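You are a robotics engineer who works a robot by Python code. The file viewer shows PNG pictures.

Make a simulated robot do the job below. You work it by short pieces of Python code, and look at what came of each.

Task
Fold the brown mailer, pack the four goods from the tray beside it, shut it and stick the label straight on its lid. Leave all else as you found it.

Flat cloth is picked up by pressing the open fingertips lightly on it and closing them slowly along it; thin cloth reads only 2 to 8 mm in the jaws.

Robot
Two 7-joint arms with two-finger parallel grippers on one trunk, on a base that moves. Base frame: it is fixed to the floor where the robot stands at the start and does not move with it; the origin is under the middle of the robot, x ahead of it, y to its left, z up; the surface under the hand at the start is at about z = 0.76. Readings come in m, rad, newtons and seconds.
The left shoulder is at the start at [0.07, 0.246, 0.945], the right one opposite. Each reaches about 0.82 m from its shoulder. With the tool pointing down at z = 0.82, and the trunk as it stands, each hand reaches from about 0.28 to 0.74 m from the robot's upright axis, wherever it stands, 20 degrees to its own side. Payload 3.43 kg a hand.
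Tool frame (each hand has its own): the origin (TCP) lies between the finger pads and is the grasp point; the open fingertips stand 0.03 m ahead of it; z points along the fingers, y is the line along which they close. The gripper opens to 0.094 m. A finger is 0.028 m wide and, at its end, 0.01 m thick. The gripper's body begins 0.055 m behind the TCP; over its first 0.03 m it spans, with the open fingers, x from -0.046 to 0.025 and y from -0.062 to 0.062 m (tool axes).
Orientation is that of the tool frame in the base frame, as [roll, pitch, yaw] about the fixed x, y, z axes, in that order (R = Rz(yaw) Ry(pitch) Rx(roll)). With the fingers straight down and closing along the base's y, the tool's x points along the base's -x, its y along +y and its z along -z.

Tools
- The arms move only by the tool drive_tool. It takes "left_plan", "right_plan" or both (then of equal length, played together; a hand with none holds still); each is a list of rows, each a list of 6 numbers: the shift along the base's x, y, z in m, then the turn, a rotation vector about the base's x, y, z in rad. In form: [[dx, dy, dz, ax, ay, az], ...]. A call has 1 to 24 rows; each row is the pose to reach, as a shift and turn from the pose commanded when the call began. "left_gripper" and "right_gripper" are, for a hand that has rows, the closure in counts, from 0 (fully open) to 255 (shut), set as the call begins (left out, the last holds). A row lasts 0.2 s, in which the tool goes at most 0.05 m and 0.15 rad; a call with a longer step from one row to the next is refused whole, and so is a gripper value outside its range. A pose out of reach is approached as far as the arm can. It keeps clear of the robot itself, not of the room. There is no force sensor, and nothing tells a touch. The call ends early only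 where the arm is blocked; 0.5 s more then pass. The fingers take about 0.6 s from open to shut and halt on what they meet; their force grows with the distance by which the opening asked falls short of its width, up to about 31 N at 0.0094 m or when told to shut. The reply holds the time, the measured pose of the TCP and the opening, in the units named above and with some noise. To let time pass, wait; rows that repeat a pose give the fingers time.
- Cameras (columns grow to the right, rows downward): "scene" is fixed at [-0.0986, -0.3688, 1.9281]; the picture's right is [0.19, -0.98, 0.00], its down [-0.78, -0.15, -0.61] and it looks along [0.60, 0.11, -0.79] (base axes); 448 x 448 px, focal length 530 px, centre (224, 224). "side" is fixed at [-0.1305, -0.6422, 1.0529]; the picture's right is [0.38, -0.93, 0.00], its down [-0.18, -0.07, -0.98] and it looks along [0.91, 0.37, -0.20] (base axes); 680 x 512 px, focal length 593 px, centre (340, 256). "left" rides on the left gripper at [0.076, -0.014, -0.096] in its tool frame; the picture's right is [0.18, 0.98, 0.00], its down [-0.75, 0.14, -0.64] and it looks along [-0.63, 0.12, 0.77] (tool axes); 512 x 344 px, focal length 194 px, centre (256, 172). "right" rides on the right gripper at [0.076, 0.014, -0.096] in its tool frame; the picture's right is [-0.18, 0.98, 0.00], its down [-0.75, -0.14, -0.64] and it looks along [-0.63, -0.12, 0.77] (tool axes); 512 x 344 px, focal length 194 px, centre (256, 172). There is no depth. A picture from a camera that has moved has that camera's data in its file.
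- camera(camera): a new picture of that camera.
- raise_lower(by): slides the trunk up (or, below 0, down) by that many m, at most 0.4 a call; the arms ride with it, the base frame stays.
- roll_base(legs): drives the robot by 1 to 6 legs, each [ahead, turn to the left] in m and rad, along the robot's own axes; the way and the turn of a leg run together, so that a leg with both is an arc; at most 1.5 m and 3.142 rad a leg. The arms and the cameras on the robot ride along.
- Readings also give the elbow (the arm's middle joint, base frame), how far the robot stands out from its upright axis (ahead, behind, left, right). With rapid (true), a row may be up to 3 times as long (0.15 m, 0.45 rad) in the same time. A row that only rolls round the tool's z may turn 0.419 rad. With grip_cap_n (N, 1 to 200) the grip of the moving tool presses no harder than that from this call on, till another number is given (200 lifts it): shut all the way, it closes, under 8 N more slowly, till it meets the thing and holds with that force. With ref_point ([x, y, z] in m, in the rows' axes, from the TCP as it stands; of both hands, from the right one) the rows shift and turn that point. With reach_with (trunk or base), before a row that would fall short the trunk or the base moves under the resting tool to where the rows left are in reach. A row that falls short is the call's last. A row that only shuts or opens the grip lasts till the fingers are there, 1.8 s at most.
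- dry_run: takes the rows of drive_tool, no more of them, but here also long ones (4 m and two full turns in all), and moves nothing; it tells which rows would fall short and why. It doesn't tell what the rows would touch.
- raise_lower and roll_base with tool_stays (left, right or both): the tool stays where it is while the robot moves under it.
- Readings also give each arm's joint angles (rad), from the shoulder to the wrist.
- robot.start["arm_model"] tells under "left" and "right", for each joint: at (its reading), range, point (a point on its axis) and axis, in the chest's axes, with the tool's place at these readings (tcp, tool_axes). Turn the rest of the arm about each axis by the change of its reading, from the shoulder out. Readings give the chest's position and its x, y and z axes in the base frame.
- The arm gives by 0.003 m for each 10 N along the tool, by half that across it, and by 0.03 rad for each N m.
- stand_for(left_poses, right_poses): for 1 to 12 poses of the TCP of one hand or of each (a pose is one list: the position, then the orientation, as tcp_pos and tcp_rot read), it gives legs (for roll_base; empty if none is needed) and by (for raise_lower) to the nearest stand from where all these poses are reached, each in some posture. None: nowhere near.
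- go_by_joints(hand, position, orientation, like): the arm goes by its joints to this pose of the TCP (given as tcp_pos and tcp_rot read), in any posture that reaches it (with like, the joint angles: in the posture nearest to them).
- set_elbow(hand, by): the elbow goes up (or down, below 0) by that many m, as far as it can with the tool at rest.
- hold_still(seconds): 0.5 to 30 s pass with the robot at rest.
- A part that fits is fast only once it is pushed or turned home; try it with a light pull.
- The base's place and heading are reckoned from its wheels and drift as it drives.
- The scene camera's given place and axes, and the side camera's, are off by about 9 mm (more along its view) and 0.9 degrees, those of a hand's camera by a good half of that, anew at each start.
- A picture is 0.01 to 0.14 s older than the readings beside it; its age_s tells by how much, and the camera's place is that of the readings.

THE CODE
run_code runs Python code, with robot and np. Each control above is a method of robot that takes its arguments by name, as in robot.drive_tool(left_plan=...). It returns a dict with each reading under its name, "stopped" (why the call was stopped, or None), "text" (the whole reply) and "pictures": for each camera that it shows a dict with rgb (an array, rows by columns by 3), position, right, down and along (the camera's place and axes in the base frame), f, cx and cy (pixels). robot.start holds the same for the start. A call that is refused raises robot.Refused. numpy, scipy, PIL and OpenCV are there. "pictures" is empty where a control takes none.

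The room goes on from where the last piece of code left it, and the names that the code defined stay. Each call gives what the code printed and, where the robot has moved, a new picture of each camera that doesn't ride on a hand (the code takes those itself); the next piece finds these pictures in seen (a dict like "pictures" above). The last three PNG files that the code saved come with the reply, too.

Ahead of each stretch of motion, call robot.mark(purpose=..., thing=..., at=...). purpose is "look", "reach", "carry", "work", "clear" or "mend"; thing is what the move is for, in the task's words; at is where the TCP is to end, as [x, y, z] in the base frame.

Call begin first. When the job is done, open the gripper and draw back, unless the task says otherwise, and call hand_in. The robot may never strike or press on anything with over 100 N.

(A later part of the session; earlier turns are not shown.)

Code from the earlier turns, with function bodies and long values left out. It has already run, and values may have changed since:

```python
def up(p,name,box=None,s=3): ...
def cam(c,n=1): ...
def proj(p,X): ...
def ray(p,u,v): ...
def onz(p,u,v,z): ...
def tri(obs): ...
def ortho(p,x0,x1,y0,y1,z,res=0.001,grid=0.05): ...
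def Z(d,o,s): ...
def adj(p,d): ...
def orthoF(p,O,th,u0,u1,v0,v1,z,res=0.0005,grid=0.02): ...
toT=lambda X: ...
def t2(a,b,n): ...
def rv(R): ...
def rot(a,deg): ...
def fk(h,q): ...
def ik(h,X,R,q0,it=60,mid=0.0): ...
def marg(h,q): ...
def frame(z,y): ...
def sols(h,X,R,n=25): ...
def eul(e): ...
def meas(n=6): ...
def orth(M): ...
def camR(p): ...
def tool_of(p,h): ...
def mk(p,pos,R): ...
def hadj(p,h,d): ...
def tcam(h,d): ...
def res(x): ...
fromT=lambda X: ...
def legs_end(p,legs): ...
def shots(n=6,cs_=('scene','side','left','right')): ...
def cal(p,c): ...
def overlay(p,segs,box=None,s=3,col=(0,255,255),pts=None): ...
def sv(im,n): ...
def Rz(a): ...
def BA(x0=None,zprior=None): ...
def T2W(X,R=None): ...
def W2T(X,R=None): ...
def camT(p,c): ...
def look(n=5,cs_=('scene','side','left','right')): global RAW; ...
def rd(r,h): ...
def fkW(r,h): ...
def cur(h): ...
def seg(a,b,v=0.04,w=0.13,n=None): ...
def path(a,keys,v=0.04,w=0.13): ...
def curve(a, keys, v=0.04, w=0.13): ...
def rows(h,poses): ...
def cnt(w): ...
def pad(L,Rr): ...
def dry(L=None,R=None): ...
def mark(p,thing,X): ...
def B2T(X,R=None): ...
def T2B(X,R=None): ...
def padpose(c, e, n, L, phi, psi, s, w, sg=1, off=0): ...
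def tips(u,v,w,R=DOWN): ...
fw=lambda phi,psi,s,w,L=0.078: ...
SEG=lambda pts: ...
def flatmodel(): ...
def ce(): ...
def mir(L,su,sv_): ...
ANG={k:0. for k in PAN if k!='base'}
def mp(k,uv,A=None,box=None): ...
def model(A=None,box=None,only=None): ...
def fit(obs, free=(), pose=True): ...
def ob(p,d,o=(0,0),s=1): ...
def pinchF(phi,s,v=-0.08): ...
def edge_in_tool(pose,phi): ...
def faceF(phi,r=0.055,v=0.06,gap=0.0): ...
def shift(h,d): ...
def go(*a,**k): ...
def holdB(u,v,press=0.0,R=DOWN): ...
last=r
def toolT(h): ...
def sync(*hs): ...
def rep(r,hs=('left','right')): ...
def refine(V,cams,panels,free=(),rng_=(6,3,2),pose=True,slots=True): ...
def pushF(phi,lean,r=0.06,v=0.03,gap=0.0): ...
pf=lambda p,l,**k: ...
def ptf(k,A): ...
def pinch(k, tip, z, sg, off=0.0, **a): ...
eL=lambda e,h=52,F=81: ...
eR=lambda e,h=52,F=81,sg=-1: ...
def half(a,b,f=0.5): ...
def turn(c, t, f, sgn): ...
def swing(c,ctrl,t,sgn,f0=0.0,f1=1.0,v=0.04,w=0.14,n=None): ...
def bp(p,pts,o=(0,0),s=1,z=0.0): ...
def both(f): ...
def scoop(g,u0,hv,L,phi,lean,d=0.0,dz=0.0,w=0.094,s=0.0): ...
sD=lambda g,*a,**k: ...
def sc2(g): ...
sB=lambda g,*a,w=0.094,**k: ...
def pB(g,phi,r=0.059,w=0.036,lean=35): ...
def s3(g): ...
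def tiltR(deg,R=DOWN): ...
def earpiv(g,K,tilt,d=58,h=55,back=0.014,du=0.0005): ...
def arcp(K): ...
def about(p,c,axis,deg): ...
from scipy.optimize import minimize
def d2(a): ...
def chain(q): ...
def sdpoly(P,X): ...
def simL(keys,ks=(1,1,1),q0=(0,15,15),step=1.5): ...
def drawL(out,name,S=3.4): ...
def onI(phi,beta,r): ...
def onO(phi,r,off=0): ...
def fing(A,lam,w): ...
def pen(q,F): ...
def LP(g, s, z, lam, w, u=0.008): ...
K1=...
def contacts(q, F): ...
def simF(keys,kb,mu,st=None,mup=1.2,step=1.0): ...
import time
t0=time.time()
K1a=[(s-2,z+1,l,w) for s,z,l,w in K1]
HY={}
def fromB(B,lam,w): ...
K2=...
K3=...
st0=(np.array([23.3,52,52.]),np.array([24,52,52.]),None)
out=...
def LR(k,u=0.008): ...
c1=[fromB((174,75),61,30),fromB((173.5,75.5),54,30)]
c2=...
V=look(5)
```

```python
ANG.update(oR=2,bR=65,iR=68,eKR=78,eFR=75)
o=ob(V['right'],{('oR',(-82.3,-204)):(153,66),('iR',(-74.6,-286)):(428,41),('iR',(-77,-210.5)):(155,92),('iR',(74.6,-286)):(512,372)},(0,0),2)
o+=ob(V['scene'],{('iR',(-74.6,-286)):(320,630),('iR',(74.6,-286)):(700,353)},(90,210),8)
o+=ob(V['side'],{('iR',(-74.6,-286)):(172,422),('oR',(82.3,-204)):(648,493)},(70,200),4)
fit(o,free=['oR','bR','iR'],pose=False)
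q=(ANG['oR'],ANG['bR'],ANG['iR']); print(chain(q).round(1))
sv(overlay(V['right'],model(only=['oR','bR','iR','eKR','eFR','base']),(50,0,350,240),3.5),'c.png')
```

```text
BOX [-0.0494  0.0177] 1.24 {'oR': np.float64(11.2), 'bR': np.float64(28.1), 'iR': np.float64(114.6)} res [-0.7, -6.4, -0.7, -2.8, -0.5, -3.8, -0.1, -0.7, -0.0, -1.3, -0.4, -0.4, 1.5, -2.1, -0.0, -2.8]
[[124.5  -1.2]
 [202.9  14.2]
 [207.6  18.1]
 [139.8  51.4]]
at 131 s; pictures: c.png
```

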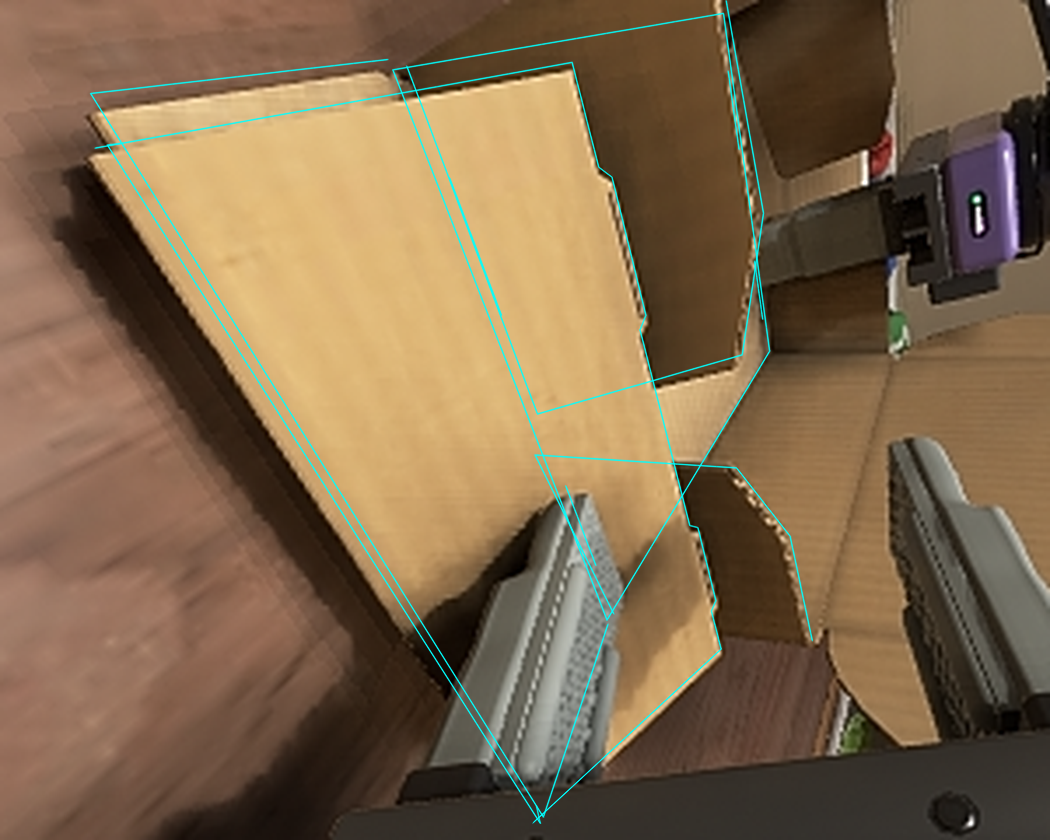

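```python
h2=np.array([208,14.]); ks_=[]
for al,lam,r,off in ((140,70,48,0),(127,63,49,0),(114,55,49,0),(101,47,49,0),(88,39,48,1),(76,31,46,4),(74,23,42,12),(74,16,38,19)):
    ks_.append((*(h2+r*d2(al)+(1.25+off)*d2(al-90)),lam,40))
print(np.round(ks_))
Rr=[LR(k) for k in ks_]
mark('mend','right side wall of the mailer',Rr[-1][0])
go(None,Rr,rw=0.040)
V=look(5); ANG.update(oR=7,bR=33,iR=34)
sv(overlay(V['scene'],model(),(90,210,220,330),8),'a.png')
sv(overlay(V['side'],model(),(70,200,320,380),4),'b.png')
sv(overlay(V['right'],model(),None,2),'c.png')
```

```text
[[172.  46.  70.  40.]
 [180.  54.  63.  40.]
 [189.  59.  55.  40.]
 [200.  62.  47.  40.]
 [212.  62.  39.  40.]
 [224.  57.  31.  40.]
 [232.  51.  23.  40.]
 [238.  45.  16.  40.]]
t 133.3 chest z 1.1937
left: B[ 16.9 121.3  32.7] err[-3.  -1.  10.4] rd[-1.8 -2.5 10.6] deg[ 0.1 -0.3  0.2] w=0.0064 q=[1.94, 0.14, 0.39, 1.75, -1.28, -0.48, 1.43] elb=[-0.17  0.27  1.27]
right: B[   8.5 -225.7   79.7] err[0.4 2.8 1.4] rd[0.  1.6 1.9] deg[ 0.2 -0.3 -0.4] w=0.04 q=[2.1, 0.5, 0.3, 1.88, -0.59, -0.44, 0.56] elb=[-0.17 -0.39  1.3 ]
at 133 s; pictures: scene, side, a.png, b.png, c.png
```

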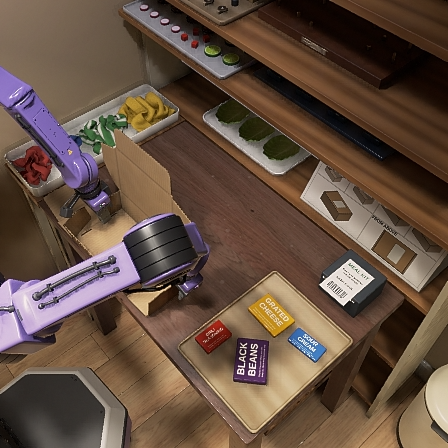

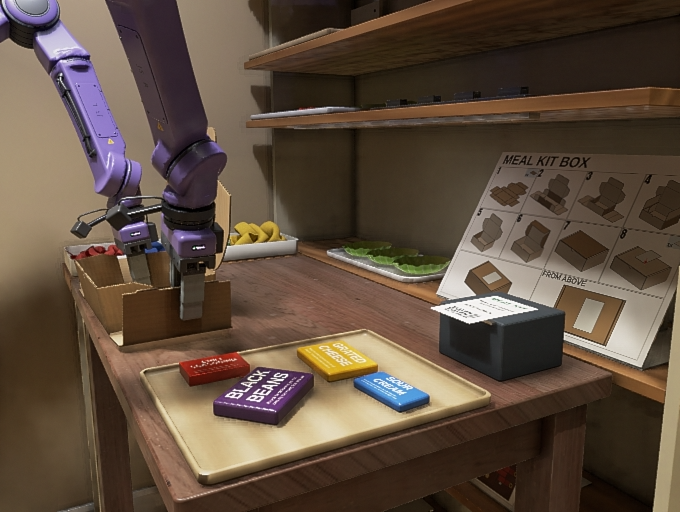

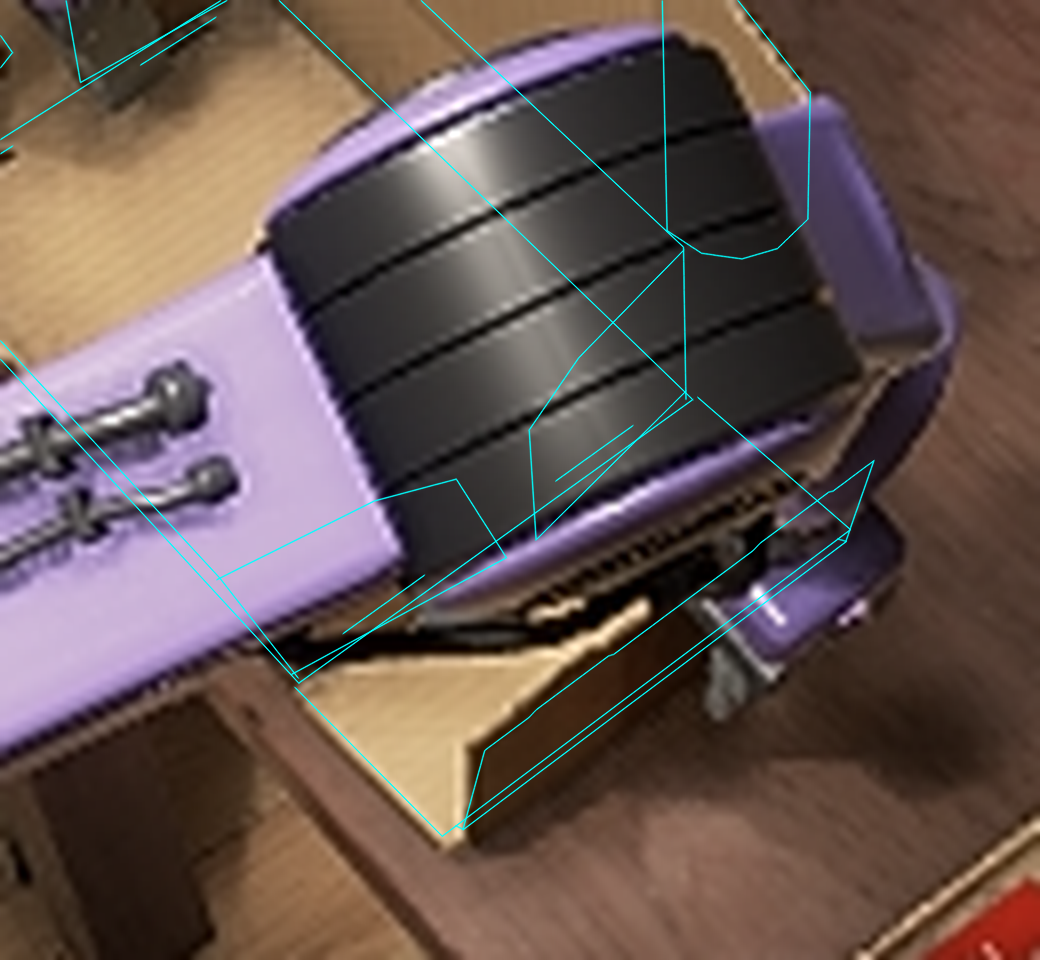

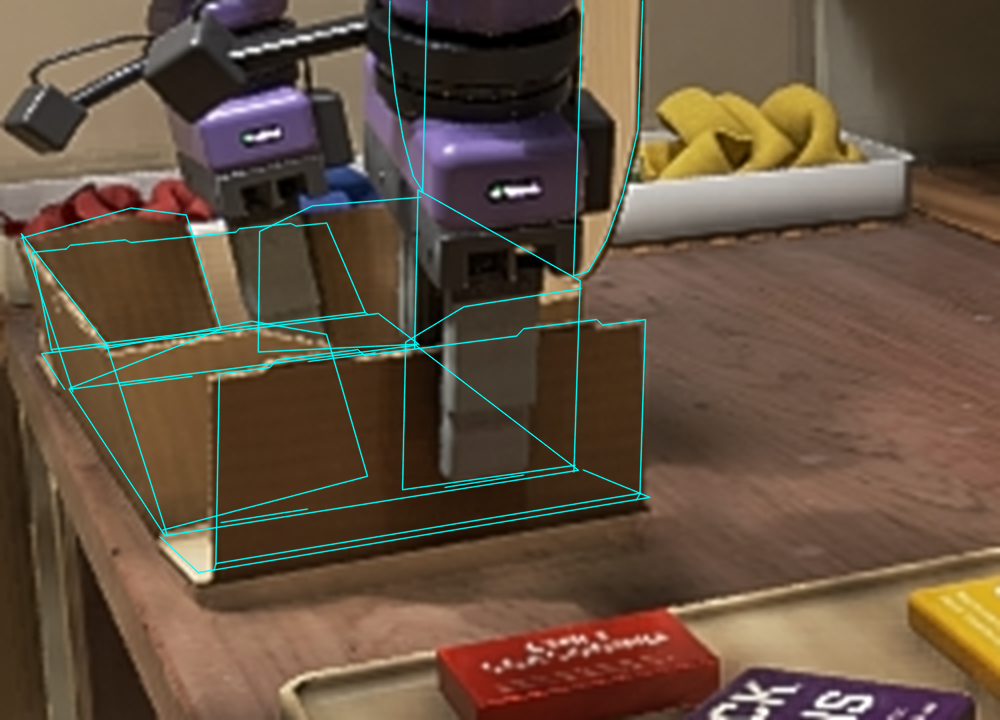

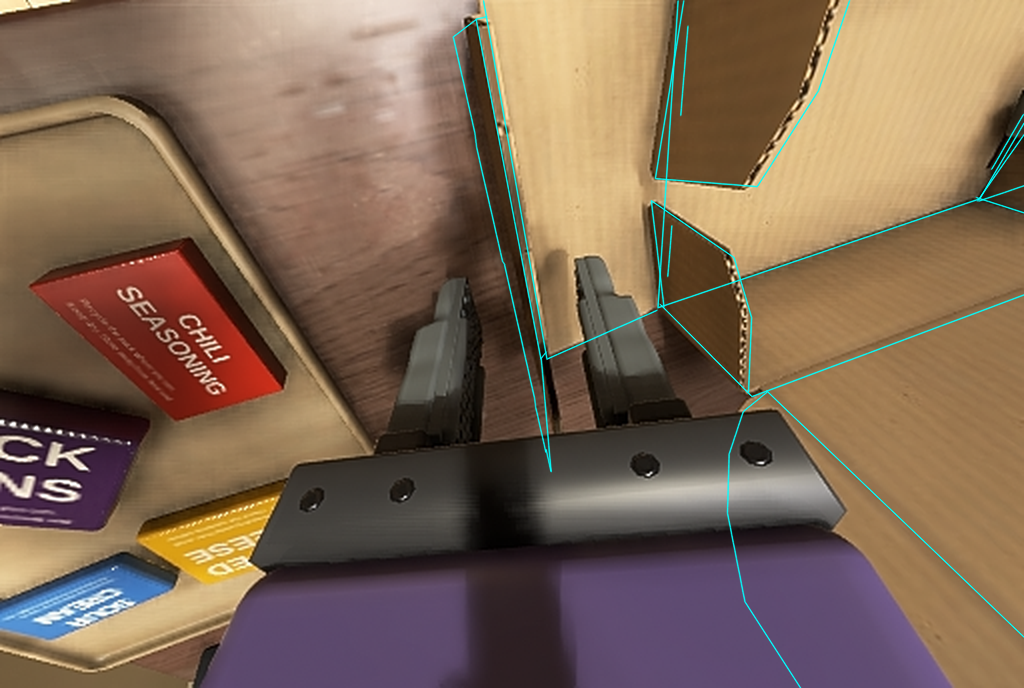

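```python
def PI(g,phi,al,r=38,u=0.008,ds=0,dz=0):
    # pinch on the inner panel: outer wall at phi, inner panel at al above the horizontal
    C=chain((phi,(al-phi)/2,(al-phi)/2)); A=C[2]+r*d2(al); return LP(g,A[0]+ds,A[1]+dz,90-al,0,u)
pr=lambda phi,al:PI(-1,phi,al,ds=2,dz=-1)
p0=pr(5,78)
go(None,[p0,p0,p0],rw=0.0,quiet=True); print(last['right_width'])
mark('work','right side wall of the mailer',pr(86,98)[0])
go(None,[pr(f,78+(f-5)*20/81) for f in (9,16,23,29,35,41,47)])
V=look(5); ANG.update(oR=47,bR=21,iR=20.4,eKR=82)
sv(overlay(V['side'],model(),(70,160,320,380),4),'b.png')
im=np.vstack([overlay(V['left'],model(),None,2),overlay(V['right'],model(),None,2)]); sv(im,'c.png')
```

```text
0.0064
t 136.1 chest z 1.1937
left: B[ 16.9 121.3  32.7] err[-2.9 -0.9 10.4] rd[-1.7 -2.4 10.6] deg[-0.1 -0.3  0.2] w=0.0064 q=[1.94, 0.14, 0.39, 1.75, -1.28, -0.48, 1.43] elb=[-0.17  0.27  1.27]
right: B[   7.8 -183.9  131.7] err[-0.3  1.4  1.9] rd[0.6 1.8 1.6] deg[-0.1  0.1 -0.2] w=0.0065 q=[2.29, 0.11, 0.3, 1.91, -0.45, -0.57, 0.85] elb=[-0.18 -0.28  1.36]
at 136 s; pictures: scene, side, b.png, c.png
```

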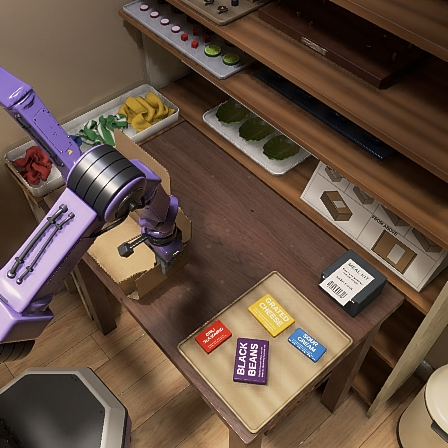

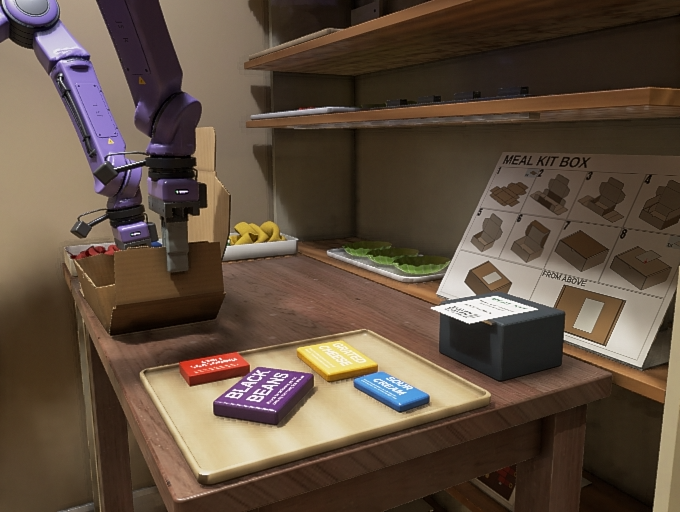

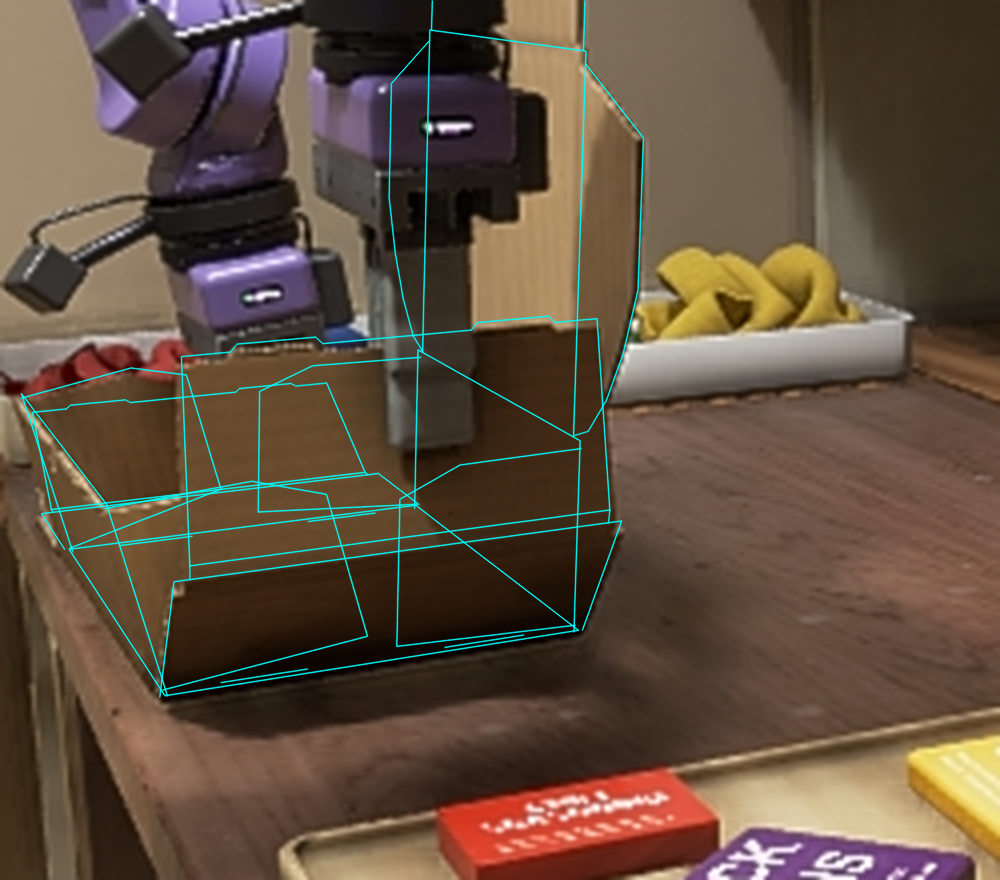

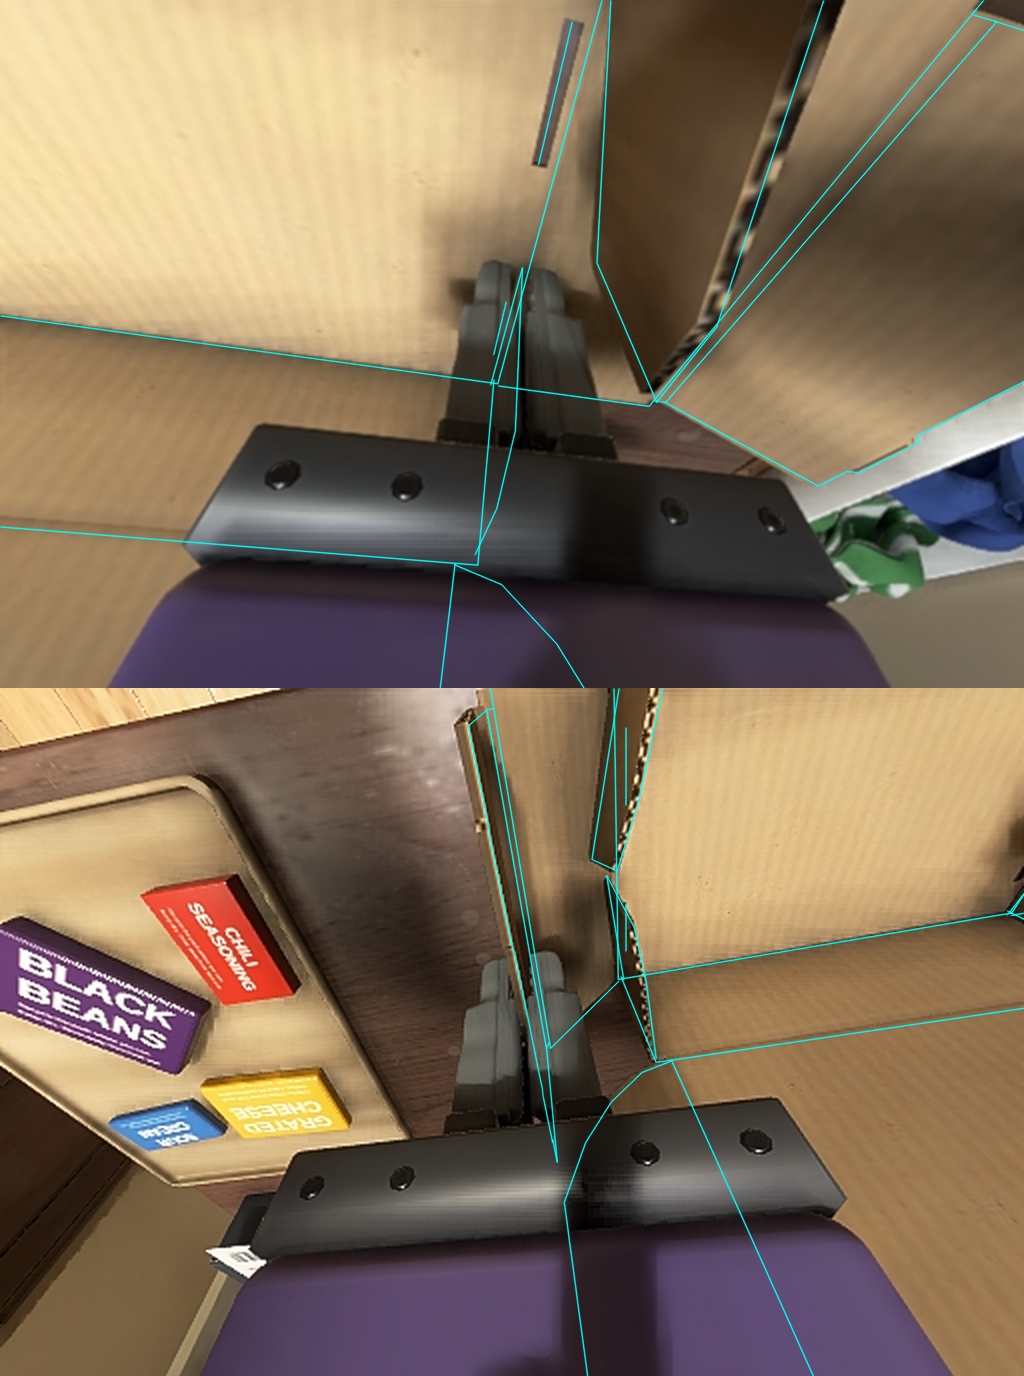

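```python
up_=[pr(f,78+(f-5)*20/81) for f in (56,65,74,82,87)]+[pr(f,97) for f in (78,64,50)]
C=chain((42,36.5,36.5)); h2=C[2]; print(C.round(0))
ks_=[(*(h2+r*d2(115)+off*d2(25)),lam,48) for r,off,lam in ((44,20,-1),(47,17,7),(50,15,15),(51,14,23),(52,13,31),(52,13,39),(52,13,47),(51,13,55),(49,13,63),(44,13,71))]
Rr=[LR(k) for k in ks_]
print((T2B(up_[-1][0])*1000).round(),[(T2B(p[0])*1000).round().tolist() for p in Rr])
dry(None,up_+Rr)
go(None,up_,quiet=True)
go(None,[up_[-1]]+Rr,rw=0.048)
V=look(5); ANG.update(oR=42,bR=36,iR=37,eKR=81)
sv(overlay(V['scene'],model(),(90,210,220,330),8),'a.png')
sv(overlay(V['side'],model(),(70,160,320,380),4),'b.png')
sv(overlay(V['right'],model(),None,2),'c.png')
```

```text
[[124.  -1.]
 [184.  52.]
 [185.  58.]
 [153. 127.]]
[   8. -171.  132.] [[8.0, -162.0, 135.0], [8.0, -162.0, 140.0], [8.0, -164.0, 144.0], [8.0, -167.0, 146.0], [8.0, -171.0, 148.0], [8.0, -177.0, 148.0], [8.0, -182.0, 148.0], [8.0, -188.0, 146.0], [8.0, -194.0, 142.0], [8.0, -200.0, 135.0]]
18 rows: every row is in reach
t 141.1 chest z 1.1947
left: B[ 16.9 121.1  32.7] err[-2.9 -1.1 10.4] rd[-1.7 -2.7 10.6] deg[ 0.1 -0.3  0.1] w=0.0064 q=[1.94, 0.14, 0.39, 1.74, -1.28, -0.48, 1.43] elb=[-0.17  0.26  1.27]
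right: B[   7.9 -198.5  136.2] err[-0.2  1.8  1.2] rd[-0.3 -0.   0.3] deg[ 0.2 -0.2  0. ] w=0.0476 q=[1.43, 1.11, 1.05, 1.69, 0.22, -0.97, -0.3] elb=[-0.25 -0.51  1.16]
at 141 s; pictures: scene, side, a.png, b.png, c.png
```

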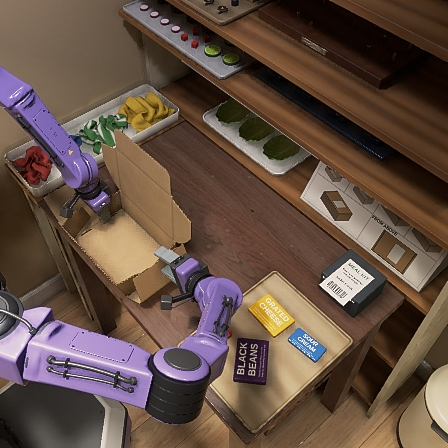

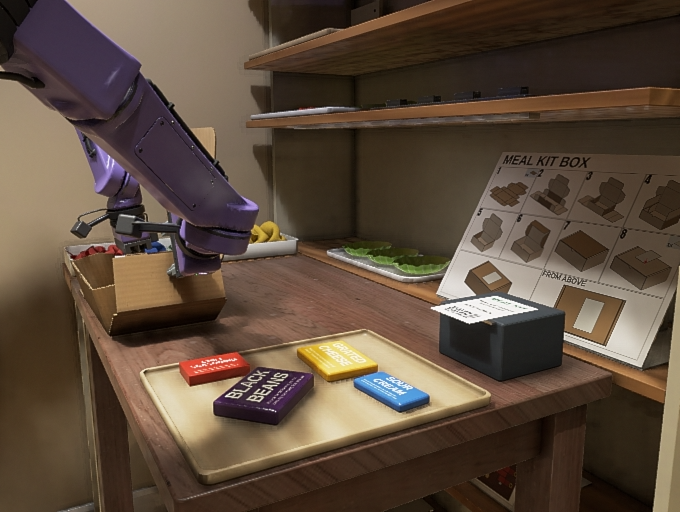

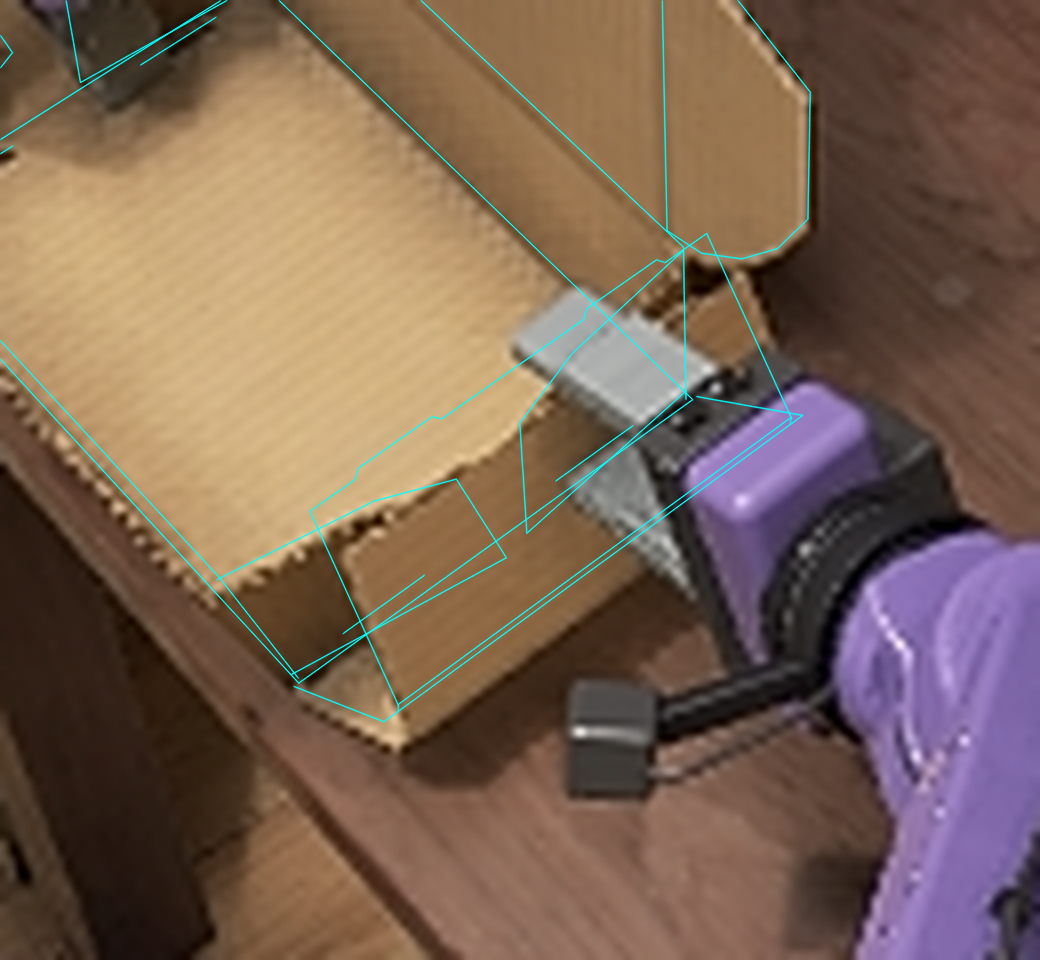

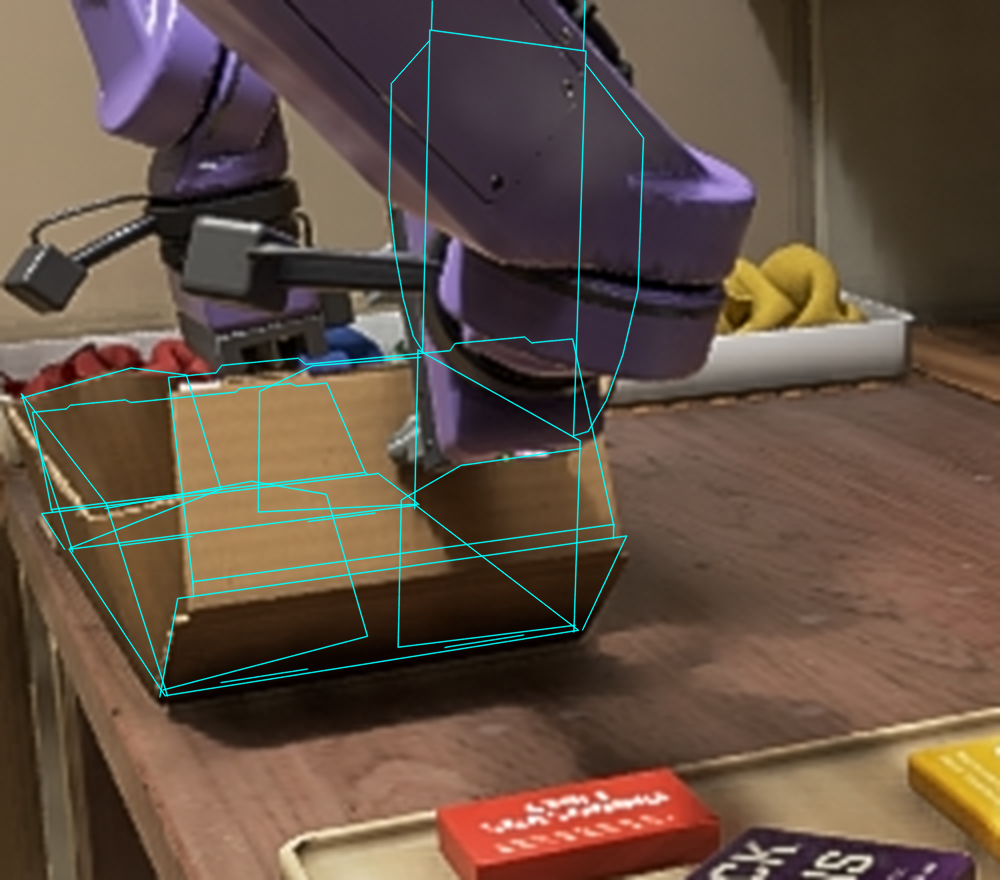

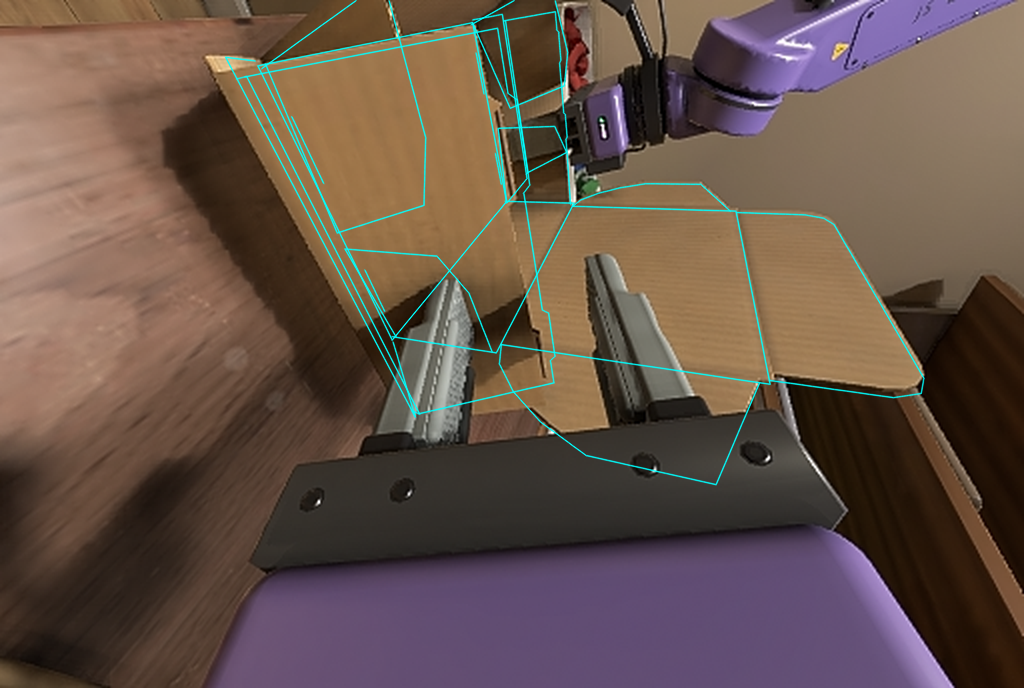

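```python
o=ob(V['right'],{('oR',(-82.3,-204)):(205,56),('iR',(-74.6,-286)):(473,24),('iR',(-77,-210.5)):(222,75)},(0,0),2)
o+=ob(V['scene'],{('iR',(-74.6,-286)):(341,558),('iR',(74.6,-286)):(742,272),('oR',(-82.3,-204)):(400,750)},(90,210),8)
o+=ob(V['side'],{('iR',(-74.6,-286)):(170,392),('oR',(82.3,-204)):(628,555),('F',(-158.7,-121.8)):(84,515),('F',(-158.7,121.8)):(5,404)},(70,160),4)
fit(o,free=['oR','iR','F'],pose=False)
q=(ANG['oR'],ANG['bR'],ANG['iR']); C=chain(q); print(C.round(1), sum(q))
im=overlay(V['left'],model(),None,2); sv(im,'c.png')
al=sum(q); h2=C[2]
s0=ks_[-1]
K2=[s0,(*(h2+30*d2(al)+9*d2(al-90)),74,48),(*(h2+5*d2(al)+7*d2(al-90)),76,48),(*(h2-14*d2(al)+4*d2(al-90)),77,48),(*onO(36,68,1),77,48),(*onO(43,66),76,48),(*onO(52,65),71,48),(*onO(61,65),65,48),(*onO(70,65),58,48),(*onO(78,65),50,48),(*onO(85,65),42,48),(*onO(89,64),34,48),(*onO(90,64),26,48),(*onO(90,63),18,48),(*onO(90,62),9,48),(*onO(90,60),1,48)]
st0=(np.array([q[0],(al-q[0])/2,(al-q[0])/2]),np.array([q[0]/0.55+10,(al-q[0])/1.1+10,(al-q[0])/1.1+10]),None)
out,st=simF(K2,0.45,0.35,st0,step=1.5)
for s,qq,p in out: print('  ',s.round(0),qq.round(0),'beta',round(qq[1]+qq[2]),'tip',chain(qq)[3].round(0))
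drawL(out[:9],'a.png')
```

```text
BOX [-0.0494  0.0177] 1.24 {'oR': np.float64(37.6), 'iR': np.float64(30.4), 'F': np.float64(72.6)} res [-0.9, 2.8, 0.7, 4.8, -0.1, 3.3, 0.6, -1.2, 0.2, -0.6, -0.8, -1.6, 1.8, -1.9, 0.5, -1.4, -0.1, -0.9, -0.6, -1.2]
[[124.5  -1.2]
 [187.8  47.6]
 [189.5  53.4]
 [171.2 126.7]] 104.0063287628748
   [191.  85.  74.  48.] [38. 33. 33.] beta 66 tip [171. 127.]
   [195.  60.  76.  48.] [38. 33. 33.] beta 66 tip [171. 127.]
   [197.  41.  77.  48.] [38. 33. 33.] beta 66 tip [171. 127.]
   [181.  37.  77.  48.] [40. 42. 41.] beta 84 tip [145. 119.]
   [174.  43.  76.  48.] [46. 41. 39.] beta 80 tip [136. 123.]
   [166.  49.  71.  48.] [52. 41. 40.] beta 81 tip [122. 123.]
   [157.  55.  65.  48.] [61. 39. 39.] beta 78 tip [106. 124.]
   [148.  59.  58.  48.] [70. 38. 38.] beta 76 tip [ 88. 122.]
   [139.  62.  50.  48.] [78. 38. 37.] beta 76 tip [ 71. 116.]
   [131.  63.  42.  48.] [85. 39. 38.] beta 77 tip [ 57. 107.]
   [127.  63.  34.  48.] [89. 42. 41.] beta 83 tip [47. 94.]
   [126.  63.  26.  48.] [90. 47. 44.] beta 91 tip [45. 82.]
   [126.  62.  18.  48.] [90. 52. 48.] beta 100 tip [46. 69.]
   [126.  61.   9.  48.] [90. 57. 53.] beta 110 tip [49. 56.]
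   [126.  59.   1.  48.] [90. 62. 57.] beta 119 tip [53. 45.]
at 141 s; pictures: c.png, a.png
```

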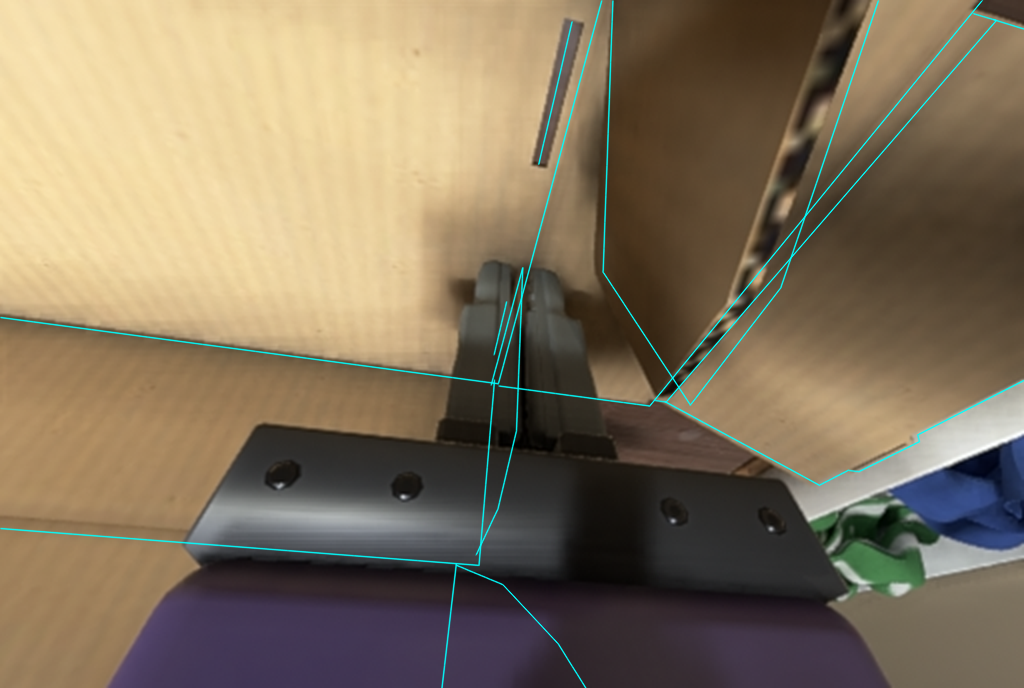

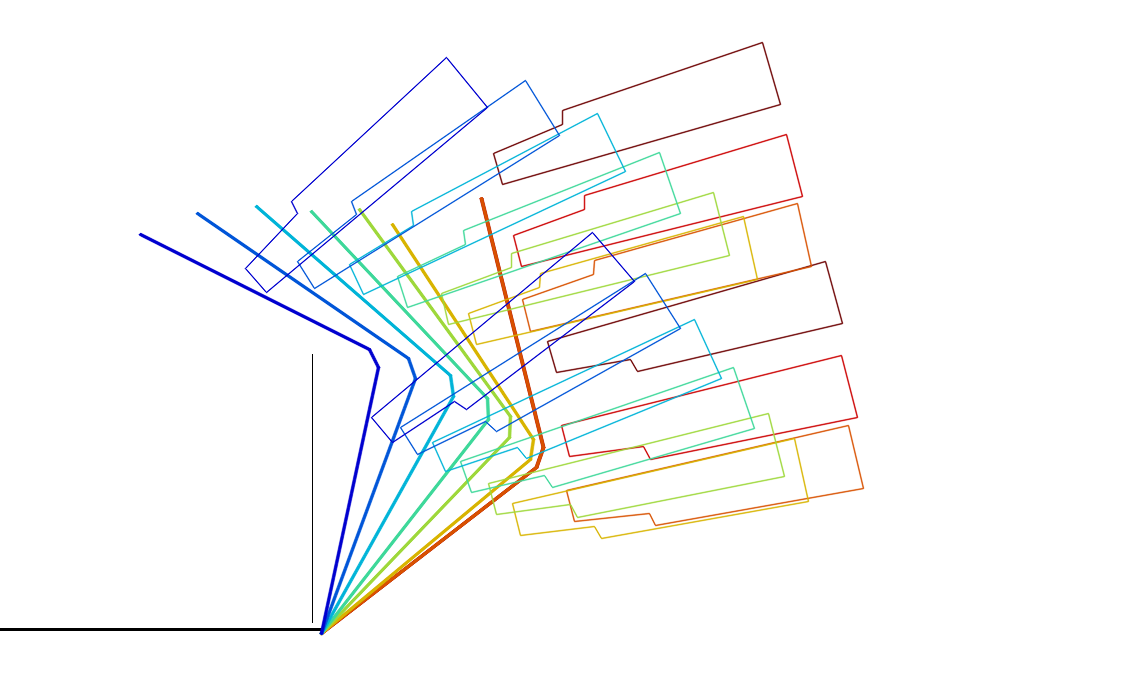

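```python
Rr=[LR(k) for k in K2[1:]]
mark('work','right side wall of the mailer',Rr[-1][0])
go(None,Rr[:9],quiet=False)
V=look(4); ANG.update(oR=78,bR=38,iR=37,eKR=88,eFR=87)
sv(overlay(V['scene'],model(),(90,210,220,330),8),'a.png')
sv(overlay(V['side'],model(),(70,160,320,380),4),'b.png')
sv(overlay(V['right'],model(),None,2),'c.png')
```

```text
t 143.3 chest z 1.1948
left: B[ 16.9 121.2  32.7] err[-2.9 -1.1 10.4] rd[-1.7 -2.7 10.5] deg[ 0.1 -0.3  0.1] w=0.0064 q=[1.94, 0.14, 0.39, 1.74, -1.28, -0.48, 1.43] elb=[-0.17  0.26  1.27]
right: B[   8.2 -147.8  101.2] err[0.2 0.5 2.4] rd[-1.1  1.8  2.2] deg[ 0.1 -0.3 -0.3] w=0.0476 q=[1.72, 0.86, 0.75, 1.8, -0.12, -0.52, -0.09] elb=[-0.2  -0.46  1.2 ]
at 143 s; pictures: scene, side, a.png, b.png, c.png
```

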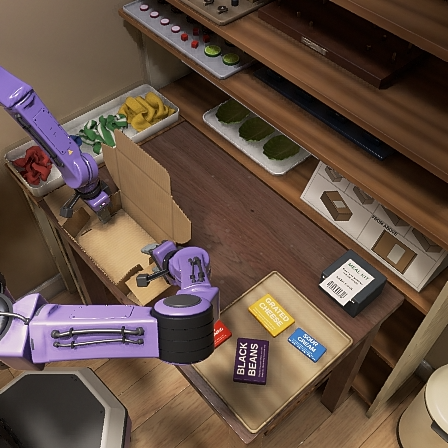

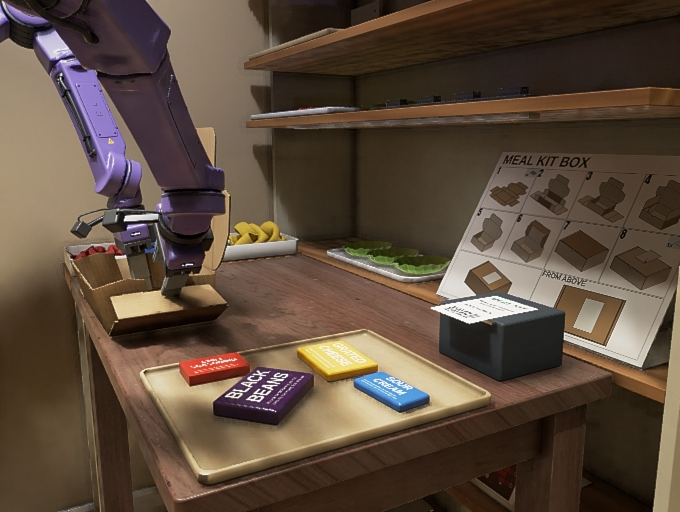

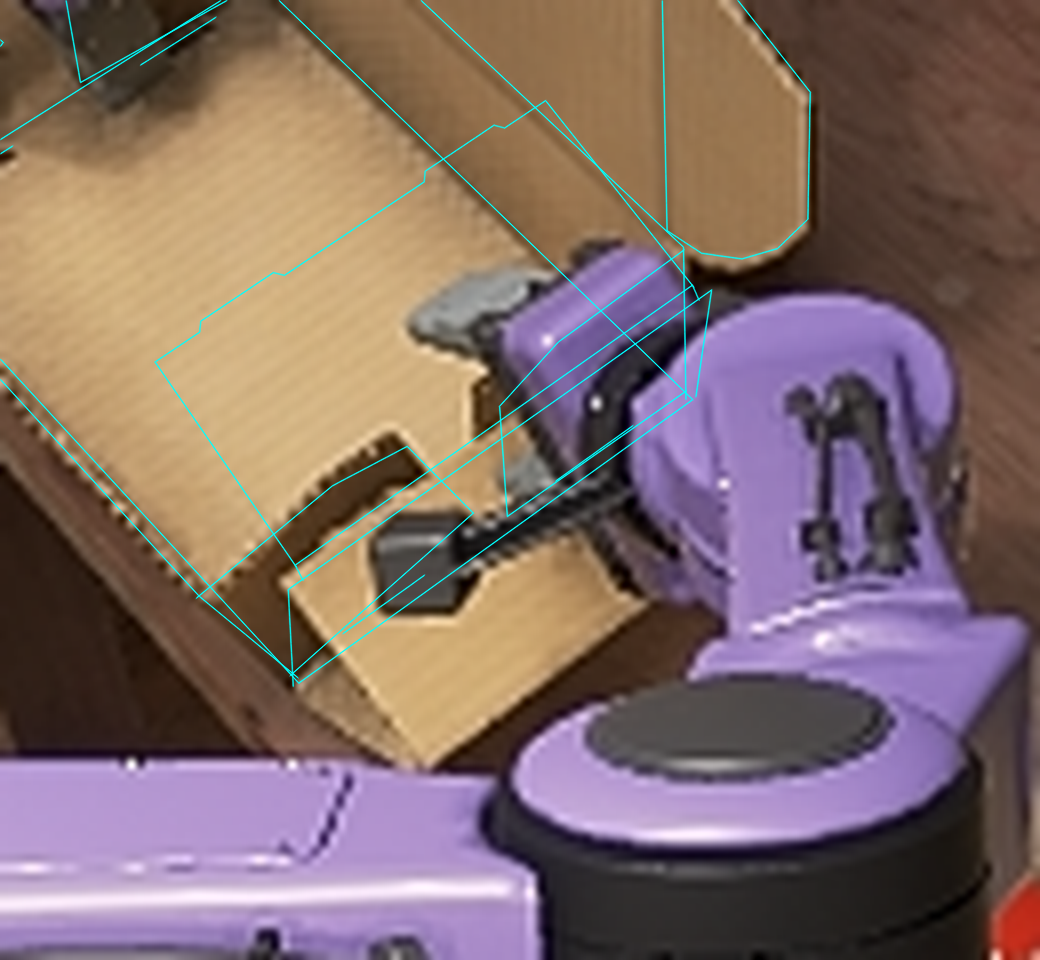

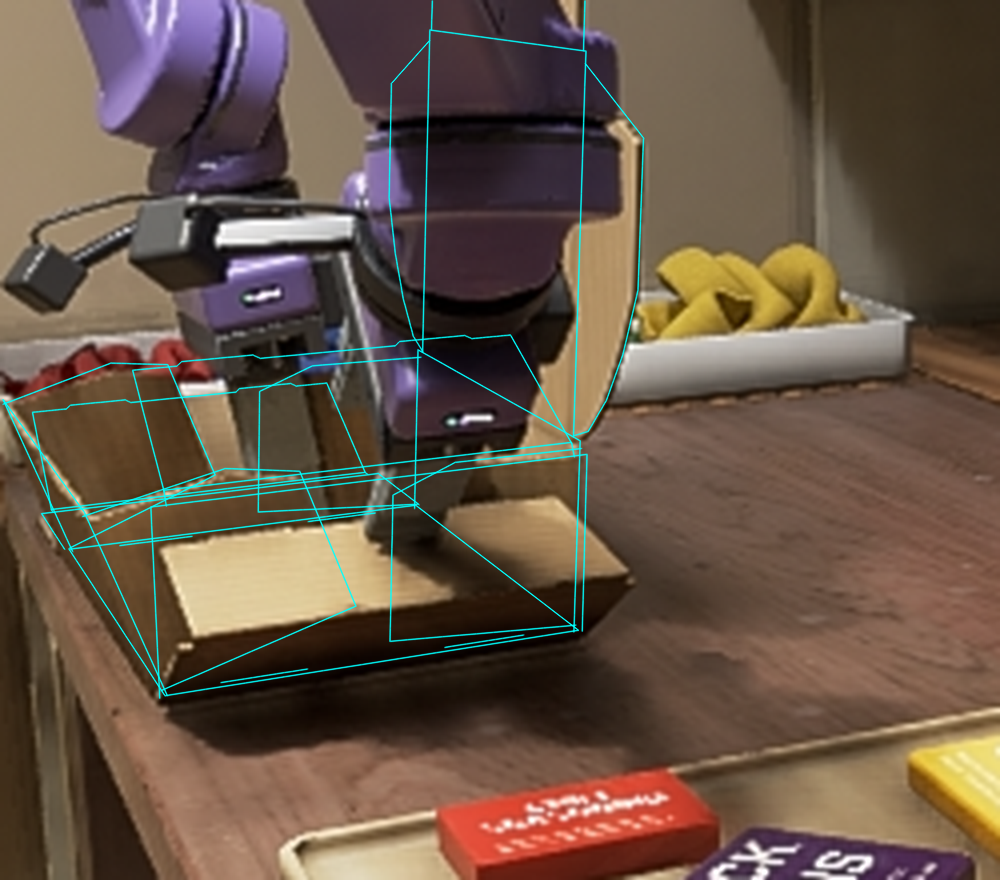

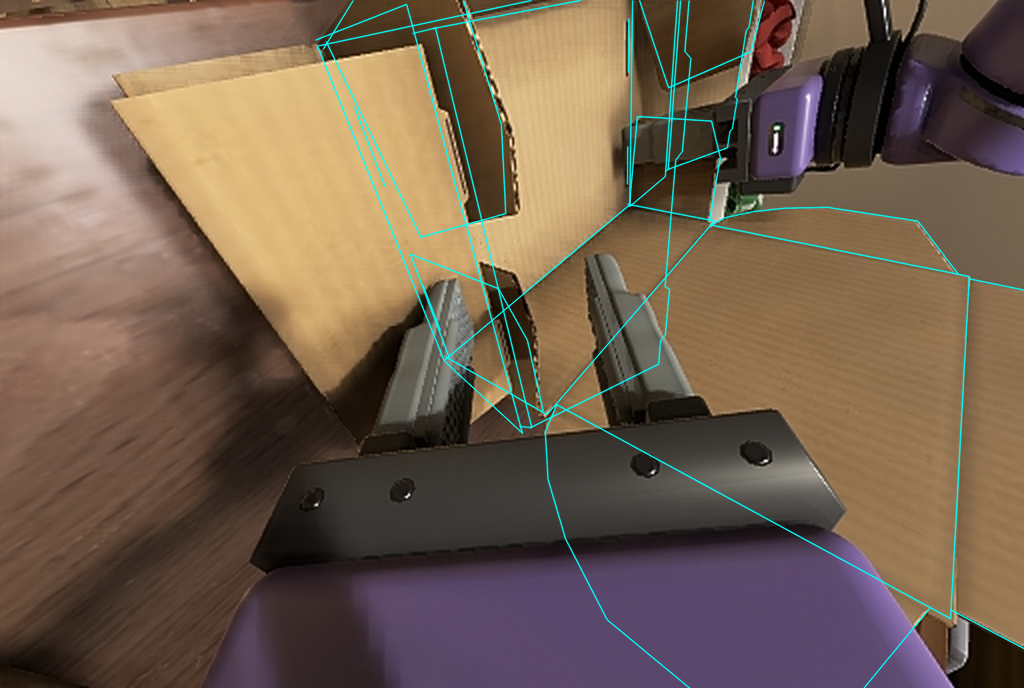

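```python
h2=np.array([194,48.]); ks_=[]
for al,lam,r,off in ((158,55,58,2),(145,61,57,2),(132,67,55,3),(119,72,52,6),(108,74,47,13),(106,74,28,16),(106,73,6,16),(106,72,-12,14)):
    ks_.append((*(h2+r*d2(al)+off*d2(al-90)),lam,48))
ks_+=[(207,27,72,48)]
print(np.round(ks_))
Rr=[LR(k) for k in ks_]
mark('mend','right side wall of the mailer',Rr[-1][0])
go(None,Rr)
V=look(5); ANG.update(oR=35,bR=37,iR=37,eKR=81,eFR=76)
sv(overlay(V['scene'],model(),(90,210,220,330),8),'a.png')
sv(overlay(V['side'],model(),(70,160,320,380),4),'b.png')
sv(overlay(V['right'],model(),None,2),'c.png')
```

```text
[[141.  72.  55.  48.]
 [148.  82.  61.  48.]
 [159.  91.  67.  48.]
 [174.  96.  72.  48.]
 [192.  97.  74.  48.]
 [202.  79.  74.  48.]
 [208.  58.  73.  48.]
 [211.  40.  72.  48.]
 [207.  27.  72.  48.]]
t 145.5 chest z 1.1949
left: B[ 16.9 121.2  32.7] err[-2.9 -1.1 10.4] rd[-1.7 -2.7 10.5] deg[ 0.1 -0.3  0.1] w=0.0064 q=[1.94, 0.14, 0.39, 1.74, -1.28, -0.48, 1.43] elb=[-0.17  0.26  1.27]
right: B[   9.5 -227.6   57.6] err[ 1.4  2.  -0.5] rd[1.5 2.4 0.7] deg[ 0.2 -0.2 -0.3] w=0.0476 q=[1.24, 1.0, 1.05, 1.43, 0.4, -1.12, -0.48] elb=[-0.24 -0.49  1.12]
at 146 s; pictures: scene, side, a.png, b.png, c.png
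```

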